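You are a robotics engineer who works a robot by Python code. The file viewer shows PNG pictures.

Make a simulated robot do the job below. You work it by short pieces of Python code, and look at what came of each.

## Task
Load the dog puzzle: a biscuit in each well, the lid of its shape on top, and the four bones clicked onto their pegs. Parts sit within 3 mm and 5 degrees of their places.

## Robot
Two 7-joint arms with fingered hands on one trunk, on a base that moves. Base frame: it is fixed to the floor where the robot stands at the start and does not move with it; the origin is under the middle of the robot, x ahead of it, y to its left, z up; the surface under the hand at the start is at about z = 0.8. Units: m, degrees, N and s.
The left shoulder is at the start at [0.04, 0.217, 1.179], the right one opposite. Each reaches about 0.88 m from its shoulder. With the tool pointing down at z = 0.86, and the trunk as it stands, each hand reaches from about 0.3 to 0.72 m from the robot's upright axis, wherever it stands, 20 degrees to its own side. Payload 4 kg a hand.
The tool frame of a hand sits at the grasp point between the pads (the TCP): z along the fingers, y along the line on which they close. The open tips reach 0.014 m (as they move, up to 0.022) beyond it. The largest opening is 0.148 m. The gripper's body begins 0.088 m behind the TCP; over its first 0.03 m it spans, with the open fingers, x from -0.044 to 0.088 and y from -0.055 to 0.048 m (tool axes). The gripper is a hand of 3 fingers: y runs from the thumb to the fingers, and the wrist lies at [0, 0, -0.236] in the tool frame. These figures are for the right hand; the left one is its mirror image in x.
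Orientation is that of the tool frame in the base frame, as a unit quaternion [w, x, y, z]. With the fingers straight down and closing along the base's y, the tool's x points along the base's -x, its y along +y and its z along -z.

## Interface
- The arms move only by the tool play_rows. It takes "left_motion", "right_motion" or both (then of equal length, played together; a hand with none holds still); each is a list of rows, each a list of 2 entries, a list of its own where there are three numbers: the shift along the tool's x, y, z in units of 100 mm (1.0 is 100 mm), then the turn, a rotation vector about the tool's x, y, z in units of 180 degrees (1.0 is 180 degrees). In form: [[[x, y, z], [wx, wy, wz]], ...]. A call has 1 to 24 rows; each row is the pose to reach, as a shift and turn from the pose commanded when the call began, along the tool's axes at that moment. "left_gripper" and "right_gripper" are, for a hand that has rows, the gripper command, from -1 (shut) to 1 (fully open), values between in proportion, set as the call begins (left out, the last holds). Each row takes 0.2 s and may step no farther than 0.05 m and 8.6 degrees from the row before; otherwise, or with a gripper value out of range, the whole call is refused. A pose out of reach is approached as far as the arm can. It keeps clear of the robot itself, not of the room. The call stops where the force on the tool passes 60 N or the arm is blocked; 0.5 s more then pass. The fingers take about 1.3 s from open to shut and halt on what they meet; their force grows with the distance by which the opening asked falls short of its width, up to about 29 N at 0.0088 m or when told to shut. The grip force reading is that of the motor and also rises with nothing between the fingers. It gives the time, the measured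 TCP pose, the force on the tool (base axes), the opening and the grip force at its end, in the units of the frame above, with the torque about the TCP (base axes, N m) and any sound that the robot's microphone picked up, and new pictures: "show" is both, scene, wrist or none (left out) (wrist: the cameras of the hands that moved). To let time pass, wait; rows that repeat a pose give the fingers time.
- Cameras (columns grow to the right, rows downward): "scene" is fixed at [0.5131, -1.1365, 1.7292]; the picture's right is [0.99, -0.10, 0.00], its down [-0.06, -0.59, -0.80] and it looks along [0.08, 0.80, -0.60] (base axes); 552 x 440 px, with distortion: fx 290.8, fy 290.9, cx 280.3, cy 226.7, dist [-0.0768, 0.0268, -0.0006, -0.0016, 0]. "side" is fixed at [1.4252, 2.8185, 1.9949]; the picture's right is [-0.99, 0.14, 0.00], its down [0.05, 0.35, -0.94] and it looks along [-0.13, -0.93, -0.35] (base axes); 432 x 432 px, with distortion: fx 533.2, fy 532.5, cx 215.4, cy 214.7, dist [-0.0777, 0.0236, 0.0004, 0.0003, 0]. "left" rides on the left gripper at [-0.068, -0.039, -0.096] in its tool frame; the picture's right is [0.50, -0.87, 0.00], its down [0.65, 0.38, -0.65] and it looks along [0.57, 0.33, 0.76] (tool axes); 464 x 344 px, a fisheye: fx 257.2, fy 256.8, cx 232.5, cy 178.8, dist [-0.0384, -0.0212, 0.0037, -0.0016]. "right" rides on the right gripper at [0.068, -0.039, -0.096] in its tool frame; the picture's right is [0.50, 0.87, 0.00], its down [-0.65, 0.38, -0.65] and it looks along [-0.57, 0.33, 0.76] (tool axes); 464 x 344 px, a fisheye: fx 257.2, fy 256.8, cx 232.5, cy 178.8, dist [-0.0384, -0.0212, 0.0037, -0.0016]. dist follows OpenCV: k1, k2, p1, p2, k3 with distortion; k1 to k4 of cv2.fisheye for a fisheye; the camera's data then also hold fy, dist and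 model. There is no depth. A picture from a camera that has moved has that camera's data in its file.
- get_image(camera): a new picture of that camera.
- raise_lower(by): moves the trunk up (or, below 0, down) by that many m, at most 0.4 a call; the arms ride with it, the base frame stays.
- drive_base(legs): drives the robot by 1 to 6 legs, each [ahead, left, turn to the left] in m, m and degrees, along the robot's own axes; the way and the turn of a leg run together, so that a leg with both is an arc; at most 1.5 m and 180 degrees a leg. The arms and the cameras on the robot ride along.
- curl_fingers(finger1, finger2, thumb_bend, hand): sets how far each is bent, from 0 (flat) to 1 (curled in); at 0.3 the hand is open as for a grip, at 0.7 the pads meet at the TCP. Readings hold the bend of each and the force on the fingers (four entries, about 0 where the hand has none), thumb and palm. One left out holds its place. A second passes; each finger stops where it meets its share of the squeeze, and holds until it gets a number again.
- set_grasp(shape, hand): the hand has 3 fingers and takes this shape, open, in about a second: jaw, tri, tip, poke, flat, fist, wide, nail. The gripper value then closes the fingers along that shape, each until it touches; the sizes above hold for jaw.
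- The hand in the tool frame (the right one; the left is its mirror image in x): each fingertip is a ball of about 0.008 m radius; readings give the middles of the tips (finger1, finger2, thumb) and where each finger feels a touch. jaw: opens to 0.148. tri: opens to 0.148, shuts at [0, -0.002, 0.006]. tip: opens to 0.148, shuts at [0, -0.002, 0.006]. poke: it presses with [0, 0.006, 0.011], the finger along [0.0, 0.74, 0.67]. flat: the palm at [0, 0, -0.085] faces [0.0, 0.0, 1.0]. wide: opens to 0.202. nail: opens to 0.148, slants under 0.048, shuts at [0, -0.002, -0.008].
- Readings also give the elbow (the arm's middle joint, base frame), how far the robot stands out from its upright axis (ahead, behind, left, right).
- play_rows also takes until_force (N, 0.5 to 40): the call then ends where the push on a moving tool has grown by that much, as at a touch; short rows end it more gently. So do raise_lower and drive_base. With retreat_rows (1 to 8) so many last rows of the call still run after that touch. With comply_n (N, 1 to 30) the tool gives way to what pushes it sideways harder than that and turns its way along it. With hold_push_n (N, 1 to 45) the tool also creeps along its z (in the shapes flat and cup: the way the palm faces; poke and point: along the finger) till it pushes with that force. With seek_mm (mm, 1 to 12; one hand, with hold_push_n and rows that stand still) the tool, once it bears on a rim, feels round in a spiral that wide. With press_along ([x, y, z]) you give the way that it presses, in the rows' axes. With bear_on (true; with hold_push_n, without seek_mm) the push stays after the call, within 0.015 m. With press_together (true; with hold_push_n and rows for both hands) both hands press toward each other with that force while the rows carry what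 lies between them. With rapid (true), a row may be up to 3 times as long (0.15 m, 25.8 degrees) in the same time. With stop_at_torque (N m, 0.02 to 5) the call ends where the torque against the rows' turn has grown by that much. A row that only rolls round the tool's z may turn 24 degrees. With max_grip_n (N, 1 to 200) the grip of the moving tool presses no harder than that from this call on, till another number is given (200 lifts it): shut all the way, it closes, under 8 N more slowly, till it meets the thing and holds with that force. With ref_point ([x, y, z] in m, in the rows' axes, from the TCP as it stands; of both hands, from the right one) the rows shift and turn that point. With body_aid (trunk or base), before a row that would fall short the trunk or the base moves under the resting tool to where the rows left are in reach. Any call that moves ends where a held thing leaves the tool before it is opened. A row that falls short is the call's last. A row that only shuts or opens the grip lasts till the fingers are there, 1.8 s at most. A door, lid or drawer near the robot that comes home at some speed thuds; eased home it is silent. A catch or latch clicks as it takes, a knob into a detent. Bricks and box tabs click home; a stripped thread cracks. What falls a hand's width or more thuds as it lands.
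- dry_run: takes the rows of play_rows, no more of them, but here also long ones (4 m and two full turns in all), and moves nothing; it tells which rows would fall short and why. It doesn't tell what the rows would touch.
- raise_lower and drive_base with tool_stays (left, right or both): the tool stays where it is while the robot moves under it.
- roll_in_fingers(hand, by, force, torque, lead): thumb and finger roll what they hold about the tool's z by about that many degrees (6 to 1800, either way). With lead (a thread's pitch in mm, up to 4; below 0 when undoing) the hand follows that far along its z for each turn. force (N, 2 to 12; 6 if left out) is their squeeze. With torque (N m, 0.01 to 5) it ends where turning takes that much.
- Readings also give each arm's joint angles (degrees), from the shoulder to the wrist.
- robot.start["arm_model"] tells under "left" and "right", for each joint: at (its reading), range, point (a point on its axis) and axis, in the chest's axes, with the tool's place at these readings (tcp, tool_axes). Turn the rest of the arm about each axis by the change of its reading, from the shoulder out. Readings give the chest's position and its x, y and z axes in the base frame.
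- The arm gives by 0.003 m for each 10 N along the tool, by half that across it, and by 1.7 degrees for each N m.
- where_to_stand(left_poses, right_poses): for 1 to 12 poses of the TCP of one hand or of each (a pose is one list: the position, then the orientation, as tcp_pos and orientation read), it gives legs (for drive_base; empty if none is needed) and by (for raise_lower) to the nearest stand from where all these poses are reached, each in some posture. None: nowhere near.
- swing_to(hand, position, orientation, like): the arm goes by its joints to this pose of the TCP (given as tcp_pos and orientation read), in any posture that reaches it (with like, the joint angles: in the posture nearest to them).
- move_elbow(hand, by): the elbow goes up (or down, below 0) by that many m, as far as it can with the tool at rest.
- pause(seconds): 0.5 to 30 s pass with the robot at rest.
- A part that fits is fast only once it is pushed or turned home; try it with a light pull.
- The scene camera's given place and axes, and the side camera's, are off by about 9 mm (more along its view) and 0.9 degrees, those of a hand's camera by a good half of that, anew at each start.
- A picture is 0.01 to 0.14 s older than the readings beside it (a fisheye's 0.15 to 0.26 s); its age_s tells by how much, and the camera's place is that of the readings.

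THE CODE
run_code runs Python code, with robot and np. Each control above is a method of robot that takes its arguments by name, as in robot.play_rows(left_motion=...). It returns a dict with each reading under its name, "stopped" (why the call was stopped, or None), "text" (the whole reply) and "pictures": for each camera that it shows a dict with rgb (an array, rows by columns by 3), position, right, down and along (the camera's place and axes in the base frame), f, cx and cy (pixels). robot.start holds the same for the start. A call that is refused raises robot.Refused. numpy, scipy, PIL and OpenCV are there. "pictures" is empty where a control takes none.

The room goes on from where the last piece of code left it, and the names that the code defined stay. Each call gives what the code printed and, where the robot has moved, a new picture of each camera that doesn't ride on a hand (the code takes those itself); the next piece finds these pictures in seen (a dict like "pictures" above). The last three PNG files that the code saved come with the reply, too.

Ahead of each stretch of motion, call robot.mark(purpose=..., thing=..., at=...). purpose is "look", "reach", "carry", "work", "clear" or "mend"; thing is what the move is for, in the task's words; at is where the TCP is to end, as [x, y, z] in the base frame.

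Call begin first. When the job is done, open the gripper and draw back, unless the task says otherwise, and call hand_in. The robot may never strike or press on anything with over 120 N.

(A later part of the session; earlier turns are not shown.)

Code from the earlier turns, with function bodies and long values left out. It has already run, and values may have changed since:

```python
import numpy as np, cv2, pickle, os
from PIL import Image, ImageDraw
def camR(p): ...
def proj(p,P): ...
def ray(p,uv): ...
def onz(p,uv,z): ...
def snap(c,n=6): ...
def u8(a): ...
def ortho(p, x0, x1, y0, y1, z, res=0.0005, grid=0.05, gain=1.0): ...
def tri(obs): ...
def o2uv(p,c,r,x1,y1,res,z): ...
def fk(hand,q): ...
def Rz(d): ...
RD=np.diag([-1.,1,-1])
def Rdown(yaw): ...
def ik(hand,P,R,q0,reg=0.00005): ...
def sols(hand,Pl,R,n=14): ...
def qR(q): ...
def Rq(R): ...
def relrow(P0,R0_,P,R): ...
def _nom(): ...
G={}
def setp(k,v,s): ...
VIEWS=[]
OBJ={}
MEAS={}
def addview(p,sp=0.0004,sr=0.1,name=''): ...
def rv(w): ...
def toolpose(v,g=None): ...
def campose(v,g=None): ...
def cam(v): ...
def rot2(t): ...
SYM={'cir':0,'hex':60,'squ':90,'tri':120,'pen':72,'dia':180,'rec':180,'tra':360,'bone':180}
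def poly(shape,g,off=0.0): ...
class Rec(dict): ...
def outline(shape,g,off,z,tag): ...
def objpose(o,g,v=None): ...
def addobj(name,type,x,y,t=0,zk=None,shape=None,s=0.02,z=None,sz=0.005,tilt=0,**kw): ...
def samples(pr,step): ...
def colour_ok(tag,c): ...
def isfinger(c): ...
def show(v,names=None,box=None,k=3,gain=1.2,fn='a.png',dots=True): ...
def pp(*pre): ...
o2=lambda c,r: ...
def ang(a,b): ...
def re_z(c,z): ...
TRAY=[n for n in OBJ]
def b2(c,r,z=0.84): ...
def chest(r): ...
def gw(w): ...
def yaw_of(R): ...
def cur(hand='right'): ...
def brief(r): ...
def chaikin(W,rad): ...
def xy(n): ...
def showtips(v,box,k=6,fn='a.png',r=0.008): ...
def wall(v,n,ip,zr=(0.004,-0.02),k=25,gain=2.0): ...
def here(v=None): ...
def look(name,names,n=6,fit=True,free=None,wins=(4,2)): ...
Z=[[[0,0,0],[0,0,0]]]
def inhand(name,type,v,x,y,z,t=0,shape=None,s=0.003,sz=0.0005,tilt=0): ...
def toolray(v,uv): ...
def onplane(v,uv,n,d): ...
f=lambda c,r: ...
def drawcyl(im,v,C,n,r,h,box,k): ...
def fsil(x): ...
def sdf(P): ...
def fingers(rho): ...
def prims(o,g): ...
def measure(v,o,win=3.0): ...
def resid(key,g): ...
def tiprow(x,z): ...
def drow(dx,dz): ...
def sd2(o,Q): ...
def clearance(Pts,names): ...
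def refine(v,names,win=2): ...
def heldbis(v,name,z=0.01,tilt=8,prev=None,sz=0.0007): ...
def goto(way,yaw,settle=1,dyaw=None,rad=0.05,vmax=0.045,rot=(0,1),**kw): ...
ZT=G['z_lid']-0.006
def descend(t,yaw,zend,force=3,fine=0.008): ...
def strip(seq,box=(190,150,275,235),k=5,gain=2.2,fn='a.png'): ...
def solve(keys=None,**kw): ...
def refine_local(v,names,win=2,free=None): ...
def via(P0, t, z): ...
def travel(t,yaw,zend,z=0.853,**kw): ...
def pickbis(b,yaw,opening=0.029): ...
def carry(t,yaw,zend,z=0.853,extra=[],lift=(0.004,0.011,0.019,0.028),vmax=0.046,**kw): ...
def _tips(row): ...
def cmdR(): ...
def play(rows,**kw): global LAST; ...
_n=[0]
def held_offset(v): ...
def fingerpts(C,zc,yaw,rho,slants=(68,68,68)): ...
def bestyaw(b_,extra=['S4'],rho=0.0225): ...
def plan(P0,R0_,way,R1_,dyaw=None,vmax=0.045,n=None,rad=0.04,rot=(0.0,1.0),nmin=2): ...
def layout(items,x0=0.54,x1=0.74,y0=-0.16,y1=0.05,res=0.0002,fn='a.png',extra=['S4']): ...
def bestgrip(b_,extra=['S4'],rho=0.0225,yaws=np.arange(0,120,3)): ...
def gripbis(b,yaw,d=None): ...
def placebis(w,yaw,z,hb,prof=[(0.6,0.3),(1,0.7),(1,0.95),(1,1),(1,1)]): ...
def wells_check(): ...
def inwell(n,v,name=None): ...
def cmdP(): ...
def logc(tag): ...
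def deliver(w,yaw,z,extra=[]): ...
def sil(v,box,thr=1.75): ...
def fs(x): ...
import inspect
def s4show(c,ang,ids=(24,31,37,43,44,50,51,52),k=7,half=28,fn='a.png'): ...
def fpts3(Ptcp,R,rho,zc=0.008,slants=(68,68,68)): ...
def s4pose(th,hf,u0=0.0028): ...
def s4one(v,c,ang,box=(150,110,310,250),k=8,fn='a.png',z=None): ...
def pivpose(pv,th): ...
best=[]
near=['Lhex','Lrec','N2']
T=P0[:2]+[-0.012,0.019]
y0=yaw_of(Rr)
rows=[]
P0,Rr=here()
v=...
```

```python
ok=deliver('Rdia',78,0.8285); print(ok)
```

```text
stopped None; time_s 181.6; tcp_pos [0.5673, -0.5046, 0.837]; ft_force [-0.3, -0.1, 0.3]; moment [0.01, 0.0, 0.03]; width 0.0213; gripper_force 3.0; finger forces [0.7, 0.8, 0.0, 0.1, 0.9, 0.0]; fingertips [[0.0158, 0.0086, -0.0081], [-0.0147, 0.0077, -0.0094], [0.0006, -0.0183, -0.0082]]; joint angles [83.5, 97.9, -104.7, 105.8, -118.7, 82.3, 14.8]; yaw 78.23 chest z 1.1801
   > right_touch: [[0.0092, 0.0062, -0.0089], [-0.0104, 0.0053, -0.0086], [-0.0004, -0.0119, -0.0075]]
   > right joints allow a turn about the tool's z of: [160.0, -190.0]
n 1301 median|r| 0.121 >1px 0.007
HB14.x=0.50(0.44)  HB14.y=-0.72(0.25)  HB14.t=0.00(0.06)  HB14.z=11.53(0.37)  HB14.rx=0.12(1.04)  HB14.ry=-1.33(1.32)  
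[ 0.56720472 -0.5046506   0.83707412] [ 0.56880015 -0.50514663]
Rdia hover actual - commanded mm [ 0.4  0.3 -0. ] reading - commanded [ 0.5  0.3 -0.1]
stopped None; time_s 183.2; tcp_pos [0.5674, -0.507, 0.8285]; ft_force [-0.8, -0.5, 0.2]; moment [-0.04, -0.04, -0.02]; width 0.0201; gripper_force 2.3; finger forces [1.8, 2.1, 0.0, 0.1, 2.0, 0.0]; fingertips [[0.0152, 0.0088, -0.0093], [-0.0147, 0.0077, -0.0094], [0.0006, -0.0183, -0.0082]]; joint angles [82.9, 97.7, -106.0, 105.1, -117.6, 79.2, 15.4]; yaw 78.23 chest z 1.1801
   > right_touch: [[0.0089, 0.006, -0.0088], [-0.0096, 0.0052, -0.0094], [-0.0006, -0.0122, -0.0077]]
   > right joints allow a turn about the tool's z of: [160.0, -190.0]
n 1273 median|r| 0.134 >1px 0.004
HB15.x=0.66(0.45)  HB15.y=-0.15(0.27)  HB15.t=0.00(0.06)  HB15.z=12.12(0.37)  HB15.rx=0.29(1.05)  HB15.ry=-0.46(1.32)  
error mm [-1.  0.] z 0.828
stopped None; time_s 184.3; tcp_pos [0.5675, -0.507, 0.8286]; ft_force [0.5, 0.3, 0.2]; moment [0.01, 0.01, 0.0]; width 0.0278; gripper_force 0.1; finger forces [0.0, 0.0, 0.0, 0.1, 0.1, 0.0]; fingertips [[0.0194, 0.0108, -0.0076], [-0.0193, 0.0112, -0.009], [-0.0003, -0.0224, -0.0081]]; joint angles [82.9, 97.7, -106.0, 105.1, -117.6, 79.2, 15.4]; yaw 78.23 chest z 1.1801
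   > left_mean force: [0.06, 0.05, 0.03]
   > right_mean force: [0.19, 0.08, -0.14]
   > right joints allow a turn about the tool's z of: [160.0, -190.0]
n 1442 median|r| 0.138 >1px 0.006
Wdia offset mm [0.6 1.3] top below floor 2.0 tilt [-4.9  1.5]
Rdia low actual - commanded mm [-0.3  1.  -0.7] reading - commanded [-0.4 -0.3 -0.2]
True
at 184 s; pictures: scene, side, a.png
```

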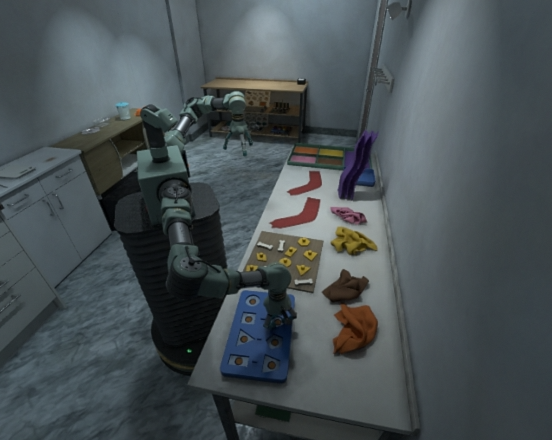

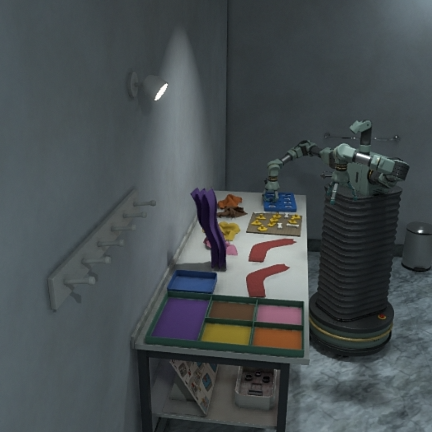

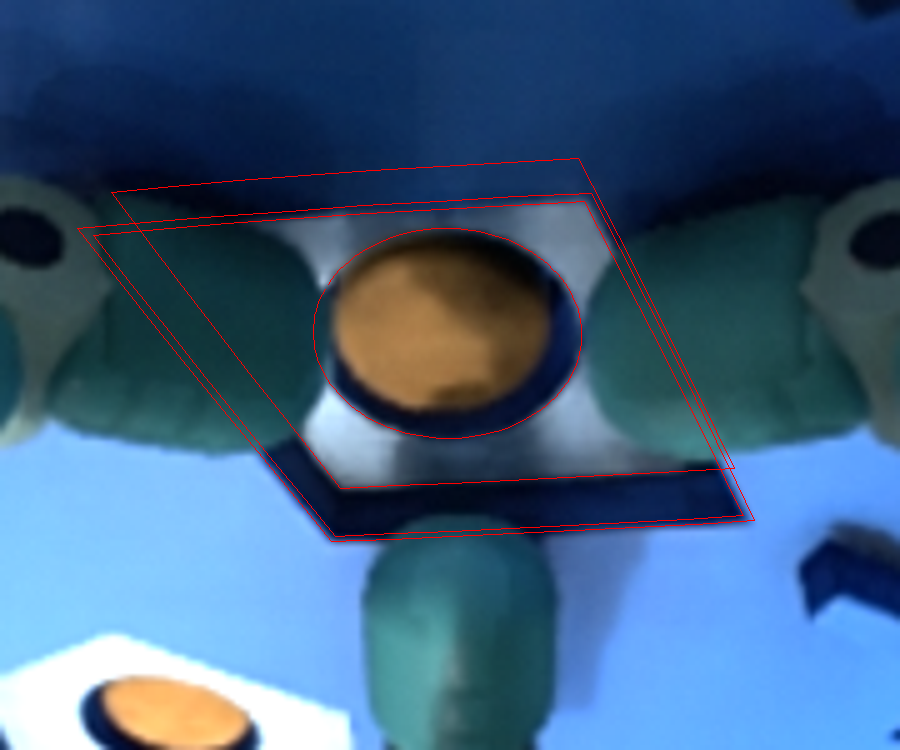

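```python
wells_check()
pairs=[('Rcir','Rhex'),('Rsqu','Rdia'),('Rtri','Rpen'),('Rrec','Rtra')]
ims=[]
for i,(a,b) in enumerate(pairs):
    c=np.r_[(xy(a)+xy(b))/2,G['z_board']+0.004]; cand=[]
    for vv in VIEWS[6:]:
        p=cam(vv); u=proj(p,c[None])[0]; d=np.linalg.norm(p['position']-c)
        if d<0.2 and (c-p['position'])@p['along']>0 and 25<u[0]<440 and 20<u[1]<324 and np.hypot(u[0]-232,u[1]-179)<225:
            col=vv['p']['rgb'][int(u[1])-8:int(u[1])+8,int(u[0])-8:int(u[0])+8].reshape(-1,3)
            if (col[:,2]>1.3*col[:,1]).mean()>0.9: cand.append((d,vv['id'],u))
    cand.sort(key=lambda x:x[0]); print(a,b,c.round(4),[(round(d,3),j) for d,j,u in cand])
    row=[]
    for d,j,u in cand[::2][:5]:
        x,y=int(u[0]),int(u[1]); box=(x-32,y-32,x+32,y+32); A=VIEWS[j]['p']['rgb']; g=200/np.percentile(A[max(y-32,0):y+32,max(x-32,0):x+32,2],80)
        im=Image.fromarray(u8(A*g)).crop(box).resize((320,320),Image.BICUBIC); ImageDraw.Draw(im).text((2,2),'%d %s'%(j,((cam(VIEWS[j])['position']-c)*1000).round()),fill=(255,0,0)); row.append(np.array(im))
    while len(row)<5: row.append(np.zeros((320,320,3),np.uint8))
    ims.append(np.hstack(row))
Image.fromarray(np.vstack(ims)).save('a.png')
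```

```text
Wsqu 23 offset [0.1 0.3] depth 1.9 tilt [-1.  -0.8]
Whex 8 offset [-0.3 -2.4] depth 1.0 tilt [-5.7  0.4]
Wcir 8 offset [0.8 0.6] depth 1.5 tilt [-2.6  0. ]
Wtri 11 offset [1.2 0.7] depth 1.7 tilt [-1.1 -2.2]
Wrec 4 offset [1.4 1.3] depth 1.9 tilt [-2.  -0.9]
Wtra 4 offset [1.8 0.8] depth 2.2 tilt [-0.9 -3.7]
Wpen 4 offset [-0.3  0.5] depth 2.6 tilt [-1.8 -2.3]
Wdia 1 offset [0.7 1.3] depth 2.0 tilt [-5.2  1.1]
Rcir Rhex [ 0.5327 -0.4142  0.8321] [(np.float64(0.145), 30), (np.float64(0.145), 29), (np.float64(0.15), 28), (np.float64(0.156), 9), (np.float64(0.156), 11), (np.float64(0.156), 10), (np.float64(0.166), 13), (np.float64(0.167), 8), (np.float64(0.178), 17), (np.float64(0.183), 12), (np.float64(0.185), 15)]
Rsqu Rdia [ 0.5162 -0.4943  0.8321] [(np.float64(0.092), 11), (np.float64(0.092), 9), (np.float64(0.092), 10), (np.float64(0.108), 8), (np.float64(0.111), 36), (np.float64(0.111), 35), (np.float64(0.114), 34), (np.float64(0.118), 16), (np.float64(0.119), 13), (np.float64(0.12), 17), (np.float64(0.127), 30), (np.float64(0.127), 29), (np.float64(0.128), 12), (np.float64(0.131), 15), (np.float64(0.133), 28), (np.float64(0.146), 75), (np.float64(0.146), 76), (np.float64(0.152), 74), (np.float64(0.157), 6), (np.float64(0.161), 14), (np.float64(0.164), 18), (np.float64(0.195), 7), (np.float64(0.196), 41), (np.float64(0.196), 42), (np.float64(0.199), 67), (np.float64(0.199), 66)]
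Rtri Rpen [ 0.4999 -0.5742  0.8321] [(np.float64(0.128), 75), (np.float64(0.128), 76), (np.float64(0.135), 74), (np.float64(0.141), 67), (np.float64(0.141), 66), (np.float64(0.198), 54), (np.float64(0.198), 55)]
Rrec Rtra [ 0.4836 -0.6542  0.8321] [(np.float64(0.115), 41), (np.float64(0.115), 42), (np.float64(0.117), 67), (np.float64(0.118), 66), (np.float64(0.122), 40), (np.float64(0.124), 65), (np.float64(0.143), 54), (np.float64(0.143), 55), (np.float64(0.148), 48), (np.float64(0.149), 47), (np.float64(0.149), 49), (np.float64(0.152), 46)]
at 184 s; pictures: a.png
```

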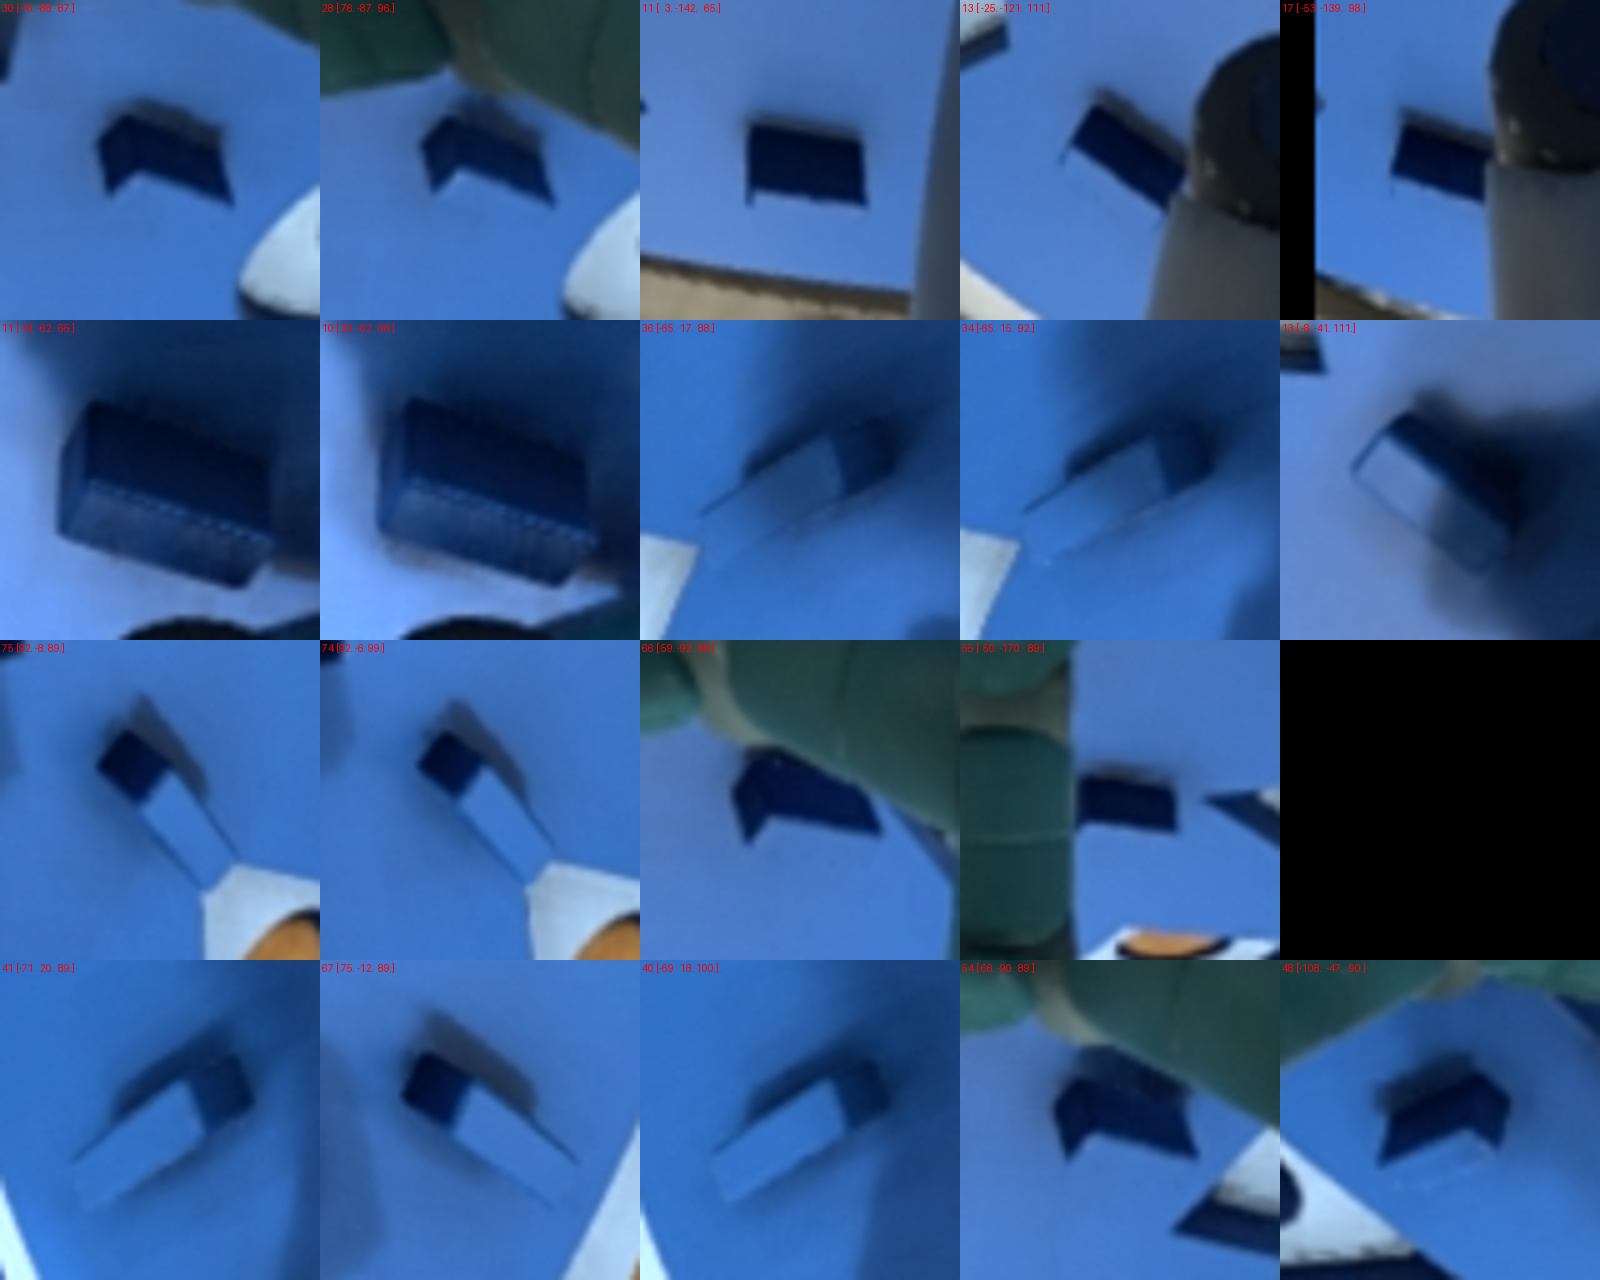

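```python
# hex lid may have been nudged: refit it from the latest tray views only
late=[vv for vv in VIEWS if vv['name'] in('B1 shifted','B1 touch2','B1 grip2')]
old=xy('Lhex').copy(),np.degrees(G['Lhex.t'])
for k in [k for k in MEAS if k[1]=='Lhex' and k[0]<late[0]['id']]: MEAS.pop(k)
ids=[vv['id'] for vv in late]
for it in range(2):
    for vv in late:
        for n in TRAY: measure(vv,OBJ[n],3)
    solve([k for k in MEAS if k[0] in ids],free=lambda u:u.startswith('Lhex.') or any(u.startswith('v%d_'%i) for i in ids))
print(old,xy('Lhex'),np.degrees(G['Lhex.t']))
def dyaw(s):
    if s=='cir': return 0.0
    m=SYM[s]; return (np.degrees(G['R'+s+'.t']-G['L'+s+'.t'])+m/2)%m-m/2
P0,Rr=here()
for s in ['cir','hex','squ','tri','pen','dia','rec','tra']:
    n='L'+s; ys=np.arange(20,215,10)
    cl=[round(1000*clearance(fingerpts(xy(n),0.828,y,0.0225),[m for m in TRAY if m!=n])) for y in ys]
    print(s,round(dyaw(s),1),dict(zip(ys.tolist(),cl)))
for n,y in [('Lsqu',70),('Lsqu',40),('Ldia',50),('N1',70),('Ltra',190)]:
    for z in (0.82,0.868):
        t=robot.dry_run(right_motion=[relrow(P0,Rr,[0.6,-0.3,0.868],Rdown(78)),relrow(P0,Rr,np.r_[xy(n),z],Rdown(y))])['text']; print(n,y,z,t[:330].split('right fingertips')[0])
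```

```text
n 2161 median|r| 0.317 >1px 0.177
n 2191 median|r| 0.347 >1px 0.201
(array([ 0.73408377, -0.05646224]), np.float64(-2.9241091203765825)) [ 0.73343399 -0.05672118] -2.6047728899204428
cir 0.0 {20: 8, 30: 8, 40: 9, 50: 10, 60: 11, 70: 11, 80: 10, 90: 9, 100: 9, 110: 9, 120: 11, 130: 10, 140: 8, 150: 8, 160: 9, 170: 10, 180: 11, 190: 11, 200: 10, 210: 9}
hex -9.0 {20: 24, 30: 29, 40: 28, 50: 24, 60: 21, 70: 20, 80: 19, 90: 20, 100: 23, 110: 22, 120: 20, 130: 21, 140: 24, 150: 29, 160: 28, 170: 24, 180: 21, 190: 20, 200: 19, 210: 20}
squ -3.7 {20: 14, 30: 11, 40: 10, 50: 8, 60: 6, 70: 6, 80: 6, 90: 5, 100: 5, 110: 9, 120: 14, 130: 19, 140: 14, 150: 11, 160: 10, 170: 8, 180: 6, 190: 6, 200: 6, 210: 5}
tri -22.8 {20: 15, 30: 18, 40: 22, 50: 28, 60: 33, 70: 27, 80: 23, 90: 22, 100: 18, 110: 17, 120: 17, 130: 16, 140: 15, 150: 18, 160: 22, 170: 28, 180: 33, 190: 27, 200: 23, 210: 22}
pen -18.0 {20: 5, 30: 6, 40: 8, 50: 10, 60: 13, 70: 17, 80: 17, 90: 11, 100: 6, 110: 3, 120: 3, 130: 5, 140: 5, 150: 6, 160: 8, 170: 10, 180: 13, 190: 17, 200: 17, 210: 11}
dia 39.8 {20: 11, 30: 12, 40: 16, 50: 17, 60: 20, 70: 23, 80: 19, 90: 17, 100: 15, 110: 16, 120: 17, 130: 13, 140: 11, 150: 12, 160: 16, 170: 17, 180: 20, 190: 23, 200: 19, 210: 17}
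rec -63.0 {20: -2, 30: 0, 40: 3, 50: 8, 60: 13, 70: 14, 80: 11, 90: 7, 100: 4, 110: 2, 120: 1, 130: -1, 140: -2, 150: 0, 160: 3, 170: 8, 180: 13, 190: 14, 200: 11, 210: 7}
tra -152.7 {20: 25, 30: 29, 40: 26, 50: 22, 60: 20, 70: 21, 80: 23, 90: 26, 100: 23, 110: 21, 120: 22, 130: 23, 140: 25, 150: 29, 160: 26, 170: 22, 180: 20, 190: 21, 200: 23, 210: 26}
Lsqu 70 0.82 every row is in reach

Lsqu 70 0.868 right hand would fall short: row 2 (row 2: joint 4 at its end (1 is at the shoulder); short by 0.008 m and 0.0 degrees; the last pose is in reach with the trunk moved by 0.05 m; with body_aid the robot looks for a place from which the rows are in reach)

Lsqu 40 0.82 every row is in reach

Lsqu 40 0.868 right hand would fall short: row 2 (row 2: joint 4 at its end (1 is at the shoulder); short by 0.008 m and 2.0 degrees; the last pose is in reach with the trunk moved by 0.05 m; with body_aid the robot looks for a place from which the rows are in reach)

Ldia 50 0.82 every row is in reach

Ldia 50 0.868 every row is in reach

N1 70 0.82 every row is in reach

N1 70 0.868 every row is in reach

Ltra 190 0.82 every row is in reach

Ltra 190 0.868 every row is in reach
at 184 s; pictures: scene, side
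```

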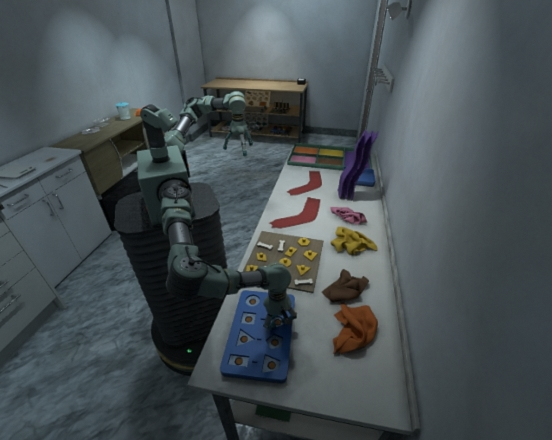

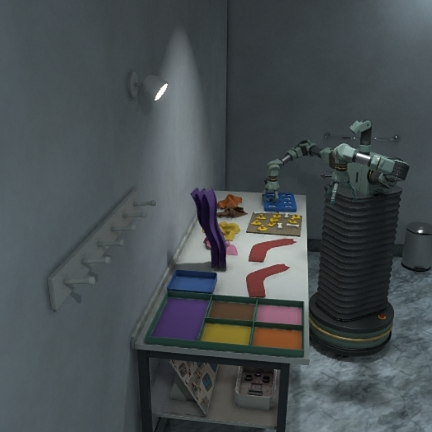

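```python
def resby(ids):
    for n in sorted(set(k[1] for k in MEAS if k[0] in ids)):
        rs=[resid(k,G) for k in MEAS if k[0] in ids and k[1]==n]; a=np.concatenate(rs); print(n,len(a),np.median(np.abs(a)).round(2),end=' | ')
    print()
resby(ids)
oldp={n:(xy(n).copy(),np.degrees(G[n+'.t'])) for n in TRAY}
show(late[1],TRAY,None,3,gain=1.6,fn='a.png')
```

```text
Ldia 206 0.12 | Lhex 679 0.28 | Lrec 835 0.43 | N2 471 0.44 |
at 184 s; pictures: a.png
```

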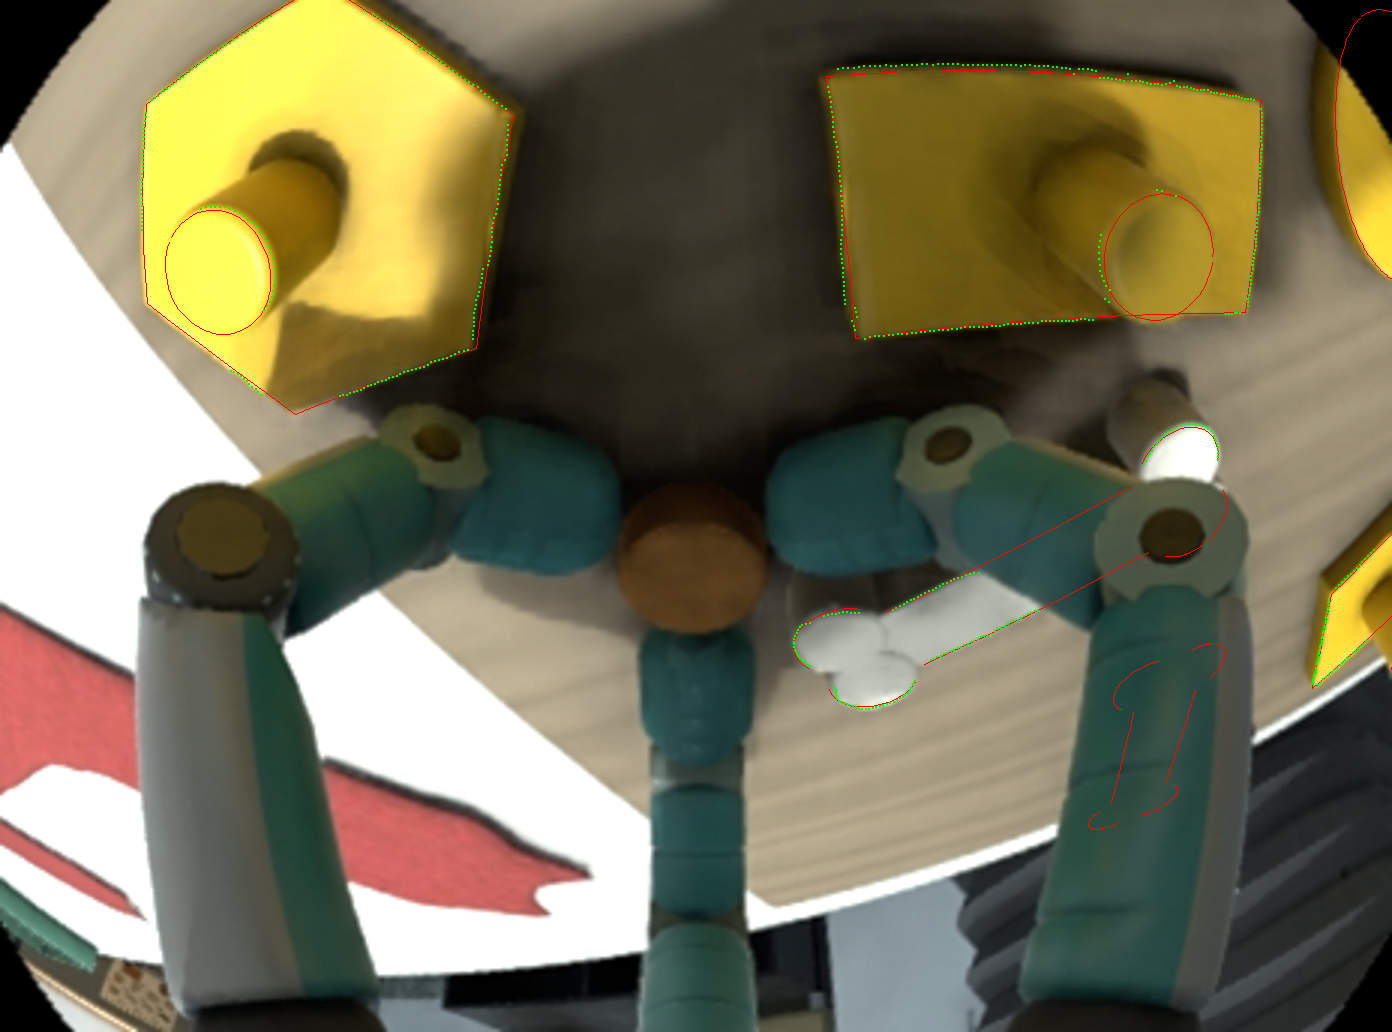

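```python
c=np.r_[xy('Rhex'),0.819]; row=[]
for j in (30,34,36,18,66,74,76):
    vv=VIEWS[j]; u=proj(cam(vv),c[None])[0]; x,y=int(u[0]),int(u[1]); print(j,vv['name'],x,y)
    if 10<x<455 and 10<y<335:
        box=(x-36,y-36,x+36,y+36); row.append(np.array(show(vv,['Rhex','Whex'],box,5,gain=2.0 if j==30 else 1.2,fn=None,dots=False)))
Image.fromarray(np.hstack(row)).save('a.png')
```

```text
30 hex released 228 170
34 cir hover 69 187
36 Rcir released 66 188
18 after fix 81 113
66 Rpen low 184 291
74 Rdia hover 174 233
76 Rdia released 173 243
at 184 s; pictures: none, as the robot has not moved
```

```python
row.append(np.zeros_like(row[0]))
Image.fromarray(np.vstack([np.hstack(row[:4]),np.hstack(row[4:8])])).save('c.png')
```

```text
at 184 s; pictures: c.png
```

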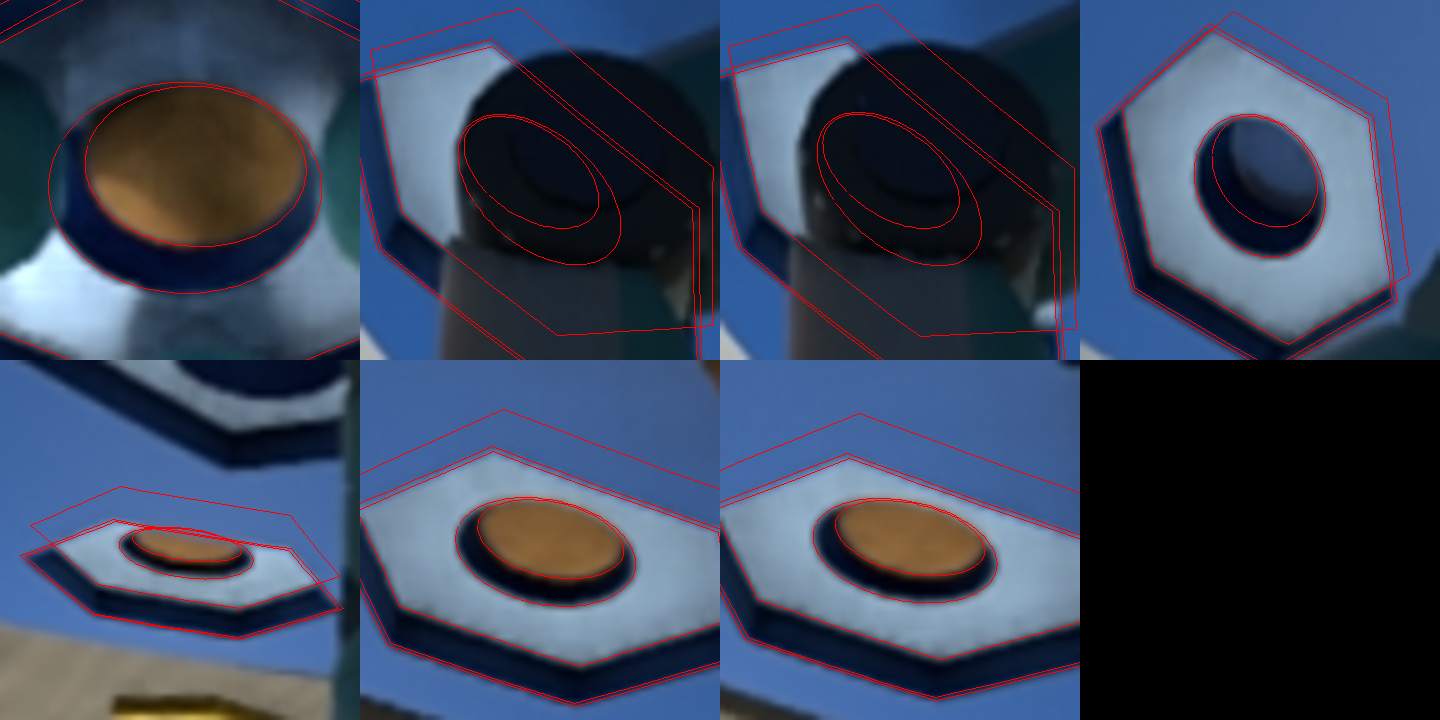

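```python
ZG=0.8197; ZH=0.866
def tolid(n,yaw,z=ZH,extra=[],first=None,zend=ZG,**kw):
    P0,Rr=here(); t=xy(n); robot.mark(purpose='reach',thing=NAME[n],at=[float(t[0]),float(t[1]),zend])
    way=[[P0[0],P0[1],first or z]]+[np.r_[e,z] if len(e)==2 else e for e in extra]+via(extra[-1] if extra else P0,t,z)+[[t[0],t[1],kw.pop('zlast',z)],[t[0],t[1],zend]]
    rows=plan(P0,Rr,way,Rdown(yaw),rad=0.02,vmax=0.048,rot=(0.12,0.8),dyaw=kw.pop('dyaw',None)); rows+=[rows[-1]]
    W=np.array([P0+Rr@np.array(a)*0.1 for a,_ in rows]); print('ends',((W[-6:]-np.r_[t,0])*1000).round().tolist(),'starts',((W[:5]-np.r_[P0[:2],0])*1000).round().tolist(),len(rows))
    assert len(rows)<=24
    tx=robot.dry_run(right_motion=rows)['text']; assert tx.startswith('every row is in reach'),tx
    if kw.pop('test',False): return
    return play(rows,**kw)
NAME={'Lcir':'round lid','Lhex':'hexagon lid','Lsqu':'square lid','Ltri':'triangle lid','Lpen':'pentagon lid','Ldia':'diamond lid','Lrec':'rectangle lid','Ltra':'trapezoid lid','N0':'bone','N1':'bone','N2':'bone','N3':'bone'}
tolid('Lcir',66,test=True)
```

```text
ends [[-12.0, -63.0, 866.0], [-4.0, -20.0, 866.0], [0.0, -0.0, 846.0], [0.0, -0.0, 826.0], [0.0, -0.0, 820.0], [0.0, -0.0, 820.0]] starts [[0.0, 0.0, 835.0], [0.0, 1.0, 854.0], [5.0, 28.0, 866.0], [14.0, 71.0, 866.0], [23.0, 116.0, 866.0]] 13
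at 184 s; pictures: scene, side
```

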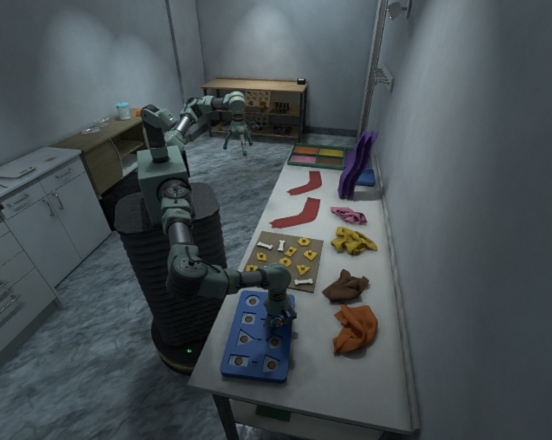

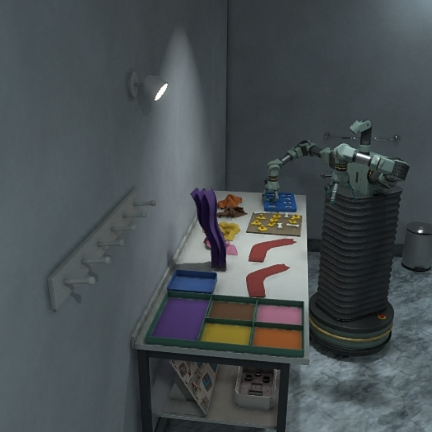

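```python
def tolid(n,yaw,z=ZH,extra=[],first=None,zend=ZG,d=(0,0),zmid=0.848,**kw):
    P0,Rr=here(); t=xy(n)+np.array(d); robot.mark(purpose='reach',thing=NAME[n],at=[float(t[0]),float(t[1]),zend])
    up=[0.005,0.014]; rows=[relrow(P0,Rr,P0+[0,0,u],Rr) for u in up]; P1=P0+[0,0,up[-1]]
    way=[[P0[0],P0[1],first or z]]+[np.r_[e,z] if len(e)==2 else e for e in extra]+via(extra[-1] if extra else P0,t,z)+[[t[0],t[1],kw.pop('zlast',z)],[t[0],t[1],zmid]]
    for a,w_ in plan(P1,Rr,way,Rdown(yaw),rad=0.02,vmax=0.048,rot=(0.05,0.95),dyaw=kw.pop('dyaw',None)):
        rows.append([list(map(float,np.array(a)+Rr.T@(P1-P0)/0.1)),w_])
    for u in (0.3,0.65,0.9,1,1): rows.append(relrow(P0,Rr,np.r_[t,zmid+(zend-zmid)*u],Rdown(yaw)))
    W=np.array([P0+Rr@np.array(a)*0.1 for a,_ in rows]); print('ends',((W[-8:]-np.r_[t,0])*1000).round().tolist(),'starts',((W[:6]-np.r_[P0[:2],0])*1000).round().tolist(),len(rows))
    assert len(rows)<=24
    tx=robot.dry_run(right_motion=rows)['text']; assert tx.startswith('every row is in reach'),tx
    if kw.pop('test',False): return
    return play(rows,**kw)
r=tolid('Lcir',66)
v=look('Lcir at',TRAY,wins=(6,4,2)); refine_local(v,TRAY); print(here()[0],xy('Lcir'))
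show(v,TRAY,None,3,gain=1.4,fn='a.png')
```

```text
ends [[-3.0, -14.0, 866.0], [-0.0, -0.0, 855.0], [0.0, -0.0, 848.0], [0.0, -0.0, 840.0], [0.0, -0.0, 830.0], [0.0, -0.0, 823.0], [0.0, -0.0, 820.0], [0.0, -0.0, 820.0]] starts [[0.0, 0.0, 833.0], [0.0, 0.0, 842.0], [0.0, 0.0, 849.0], [2.0, 10.0, 864.0], [8.0, 42.0, 866.0], [17.0, 86.0, 866.0]] 18
stopped None; time_s 188.5; tcp_pos [0.6268, -0.1923, 0.821]; ft_force [-1.0, -0.4, -0.3]; moment [-0.02, 0.0, 0.02]; width 0.0283; gripper_force 0.1; finger forces [0.0, 0.0, 0.1, 0.0, 0.1, 0.1]; fingertips [[0.0194, 0.0108, -0.0076], [-0.0192, 0.0107, -0.008], [-0.0003, -0.0224, -0.0081]]; joint angles [77.7, 56.2, -97.0, 111.5, -130.4, 91.8, 71.9]; yaw 65.92 chest z 1.1807
   > right joints allow a turn about the tool's z of: [130.0, -260.0]
n 1320 median|r| 0.163 >1px 0.036
[ 0.62907883 -0.19171418  0.82055954] [ 0.62849319 -0.19164779]
at 189 s; pictures: scene, side, a.png
```

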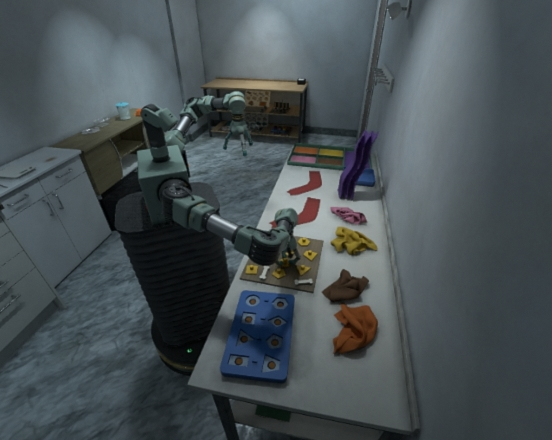

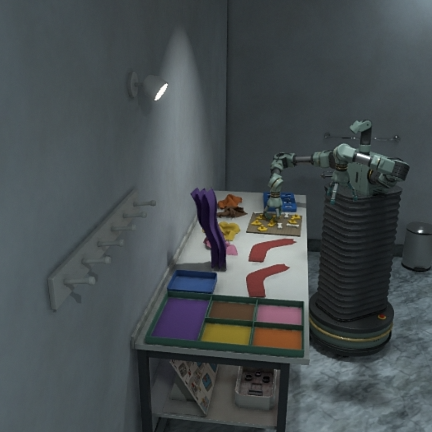

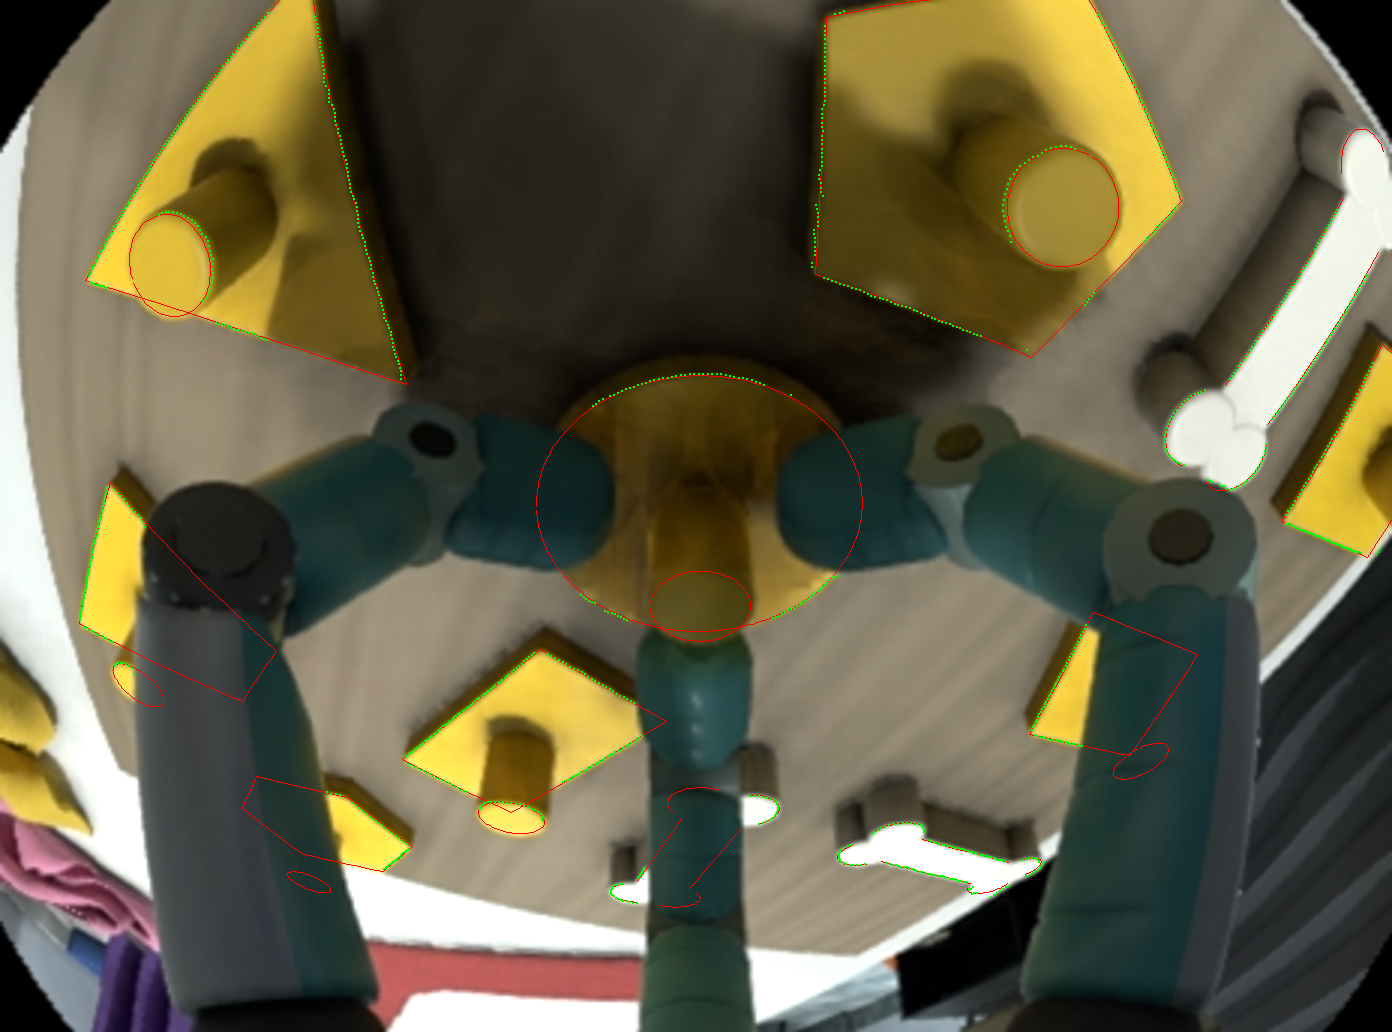

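```python
def griplid(n,w=0.0115):
    P0,Rr=here(); y=yaw_of(Rr); T=np.r_[xy(n)-rot2(np.radians(y))@np.array([0.0003,-0.0005]),ZG]
    e=T-P0; print('correction mm',(e*1000).round(1))
    rows=[relrow(P0,Rr,T,Rr)]*4 if np.linalg.norm(e[:2])>0.0012 else Z
    r=play(rows,right_gripper=gw(w)); TRAY.remove(n)
    v=look(n+' grip',TRAY,wins=(4,2)); print(here()[0]); return v
v=griplid('Lcir')
show(v,['Lcir'],(150,90,315,240),8,gain=2.2,fn='a.png',dots=False)
```

```text
correction mm [-1.2 -0.  -0.9]
stopped None; time_s 189.9; tcp_pos [0.6283, -0.1921, 0.8196]; ft_force [-0.1, -0.3, 0.4]; moment [-0.03, 0.01, 0.03]; width 0.0142; gripper_force 11.5; finger forces [9.1, 9.7, 0.0, 0.1, 9.2, 0.0]; fingertips [[0.0119, 0.0063, -0.0101], [-0.0126, 0.0073, -0.0098], [-0.0006, -0.0132, -0.0098]]; joint angles [77.6, 56.4, -97.0, 111.5, -130.4, 91.7, 71.8]; yaw 65.92 chest z 1.1807
   > left_mean force: [-0.06, 0.33, 0.14]
   > right_mean force: [0.08, -0.05, -0.22]
   > right_touch: [[0.007, 0.0045, -0.0081], [-0.0067, 0.0039, -0.0081], [-0.0008, -0.0076, -0.0091]]
   > right joints allow a turn about the tool's z of: [130.0, -260.0]
n 1252 median|r| 0.144 >1px 0.03
[ 0.62885405 -0.19290461  0.81994749]
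at 190 s; pictures: scene, side, a.png
```

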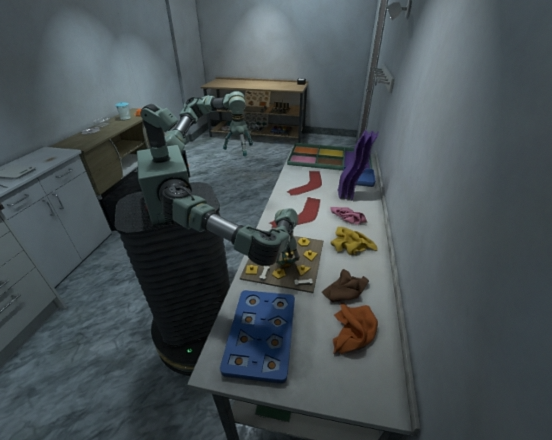

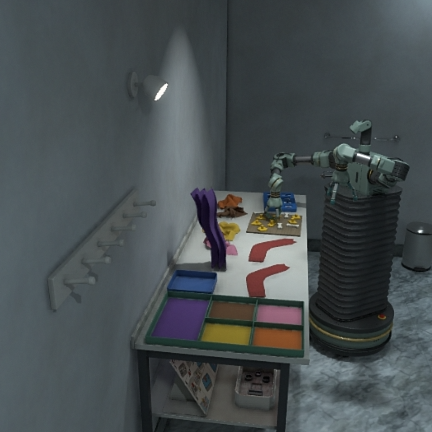

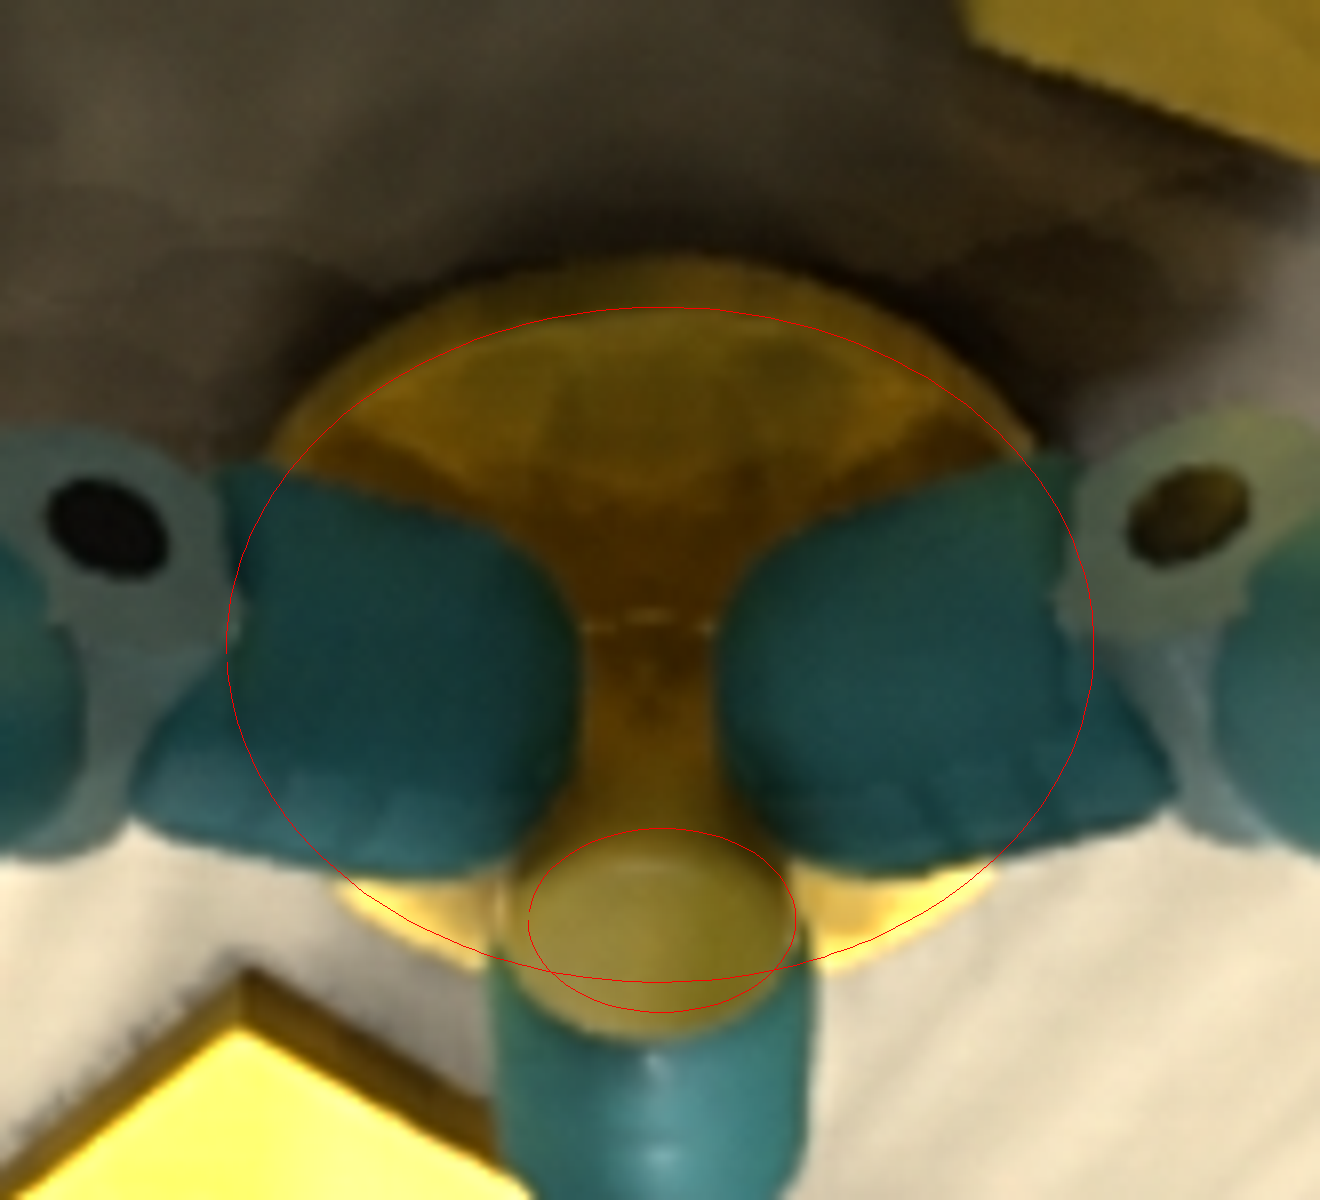

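```python
src=inspect.getsource(measure)
src=src.replace("    Po,Ro=objpose(o,G,v);","    if 'lfar' not in v['CH']: v['CH']['lfar']=v['CH']['lnear']=img@np.array([0.7,0.4,-1.1])\n    Po,Ro=objpose(o,G,v);")
src=src.replace("        if tag=='lid':\n","        if tag=='lfar': ok&=facing<0.0\n        if tag=='lnear': ok&=(facing>0)&((wallpx>3.0)|(wallpx<0.7))\n        if tag in('lid','lfar','lnear'):\n")
src=src.replace("else colour_ok(tag,ci)","else ((ci[:,0]>1.6*ci[:,2])&(ci[:,1]>0.55*ci[:,0])&(ci[:,0]>18)&(co[:,0]<1.55*co[:,2]+4)) if tag in('lfar','lnear') else colour_ok(tag,ci)")
MEASSRC=src; exec(src)
_prims1=prims
def prims(o,g):
    if o['type']=='hlid': return outline(o['shape'],g,g['hl_off'],0,'lfar')+outline(o['shape'],g,g['hl_off'],-0.006,'lnear')
    return _prims1(o,g)
setp('hl_off',0.0,0.0002)
def heldlid(v,s,x,y,z,t,sz=0.0004,sxy=0.001,tilt=1.0,rx=0,ry=0,wins=(5,3,2)):
    _n[0]+=1; nm='H%s%d'%(s,_n[0]); o=inhand(nm,'hlid',v,x,y,z,t,shape=s,s=sxy,sz=sz,tilt=tilt)
    setp(nm+'.rx',rx,np.radians(tilt)); setp(nm+'.ry',ry,np.radians(tilt))
    for win in wins:
        k=measure(v,o,win)
        if k: solve([(v['id'],nm)],free=lambda u:u.startswith(nm+'.'),verbose=(win==wins[-1]))
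    pp(nm+'.'); return nm
def inhand0(v,n):
    P,R=toolpose(v); R=R@RD; q=R.T@(np.r_[xy(n),G[OBJ[n]['zk']]]-P); return q,np.degrees(G[n+'.t'])-yaw_of(toolpose(v)[1])
q,t0=inhand0(v,'Lcir'); print(q,t0)
H=heldlid(v,'cir',0.0003,-0.0003,q[2]+0.0005,0,sz=0.0008)
show(v,[H],(150,90,315,240),8,gain=2.2,fn='a.png')
```

```text
[ 0.00101287  0.00084385 -0.00246927] -65.92392940870177
n 37 median|r| 0.081 >1px 0.0
Hcir16.x=1.07(0.66)  Hcir16.y=0.40(0.50)  Hcir16.t=-0.00(0.06)  Hcir16.z=-0.93(0.57)  Hcir16.rx=0.19(0.89)  Hcir16.ry=-0.18(0.91)
at 190 s; pictures: a.png
```

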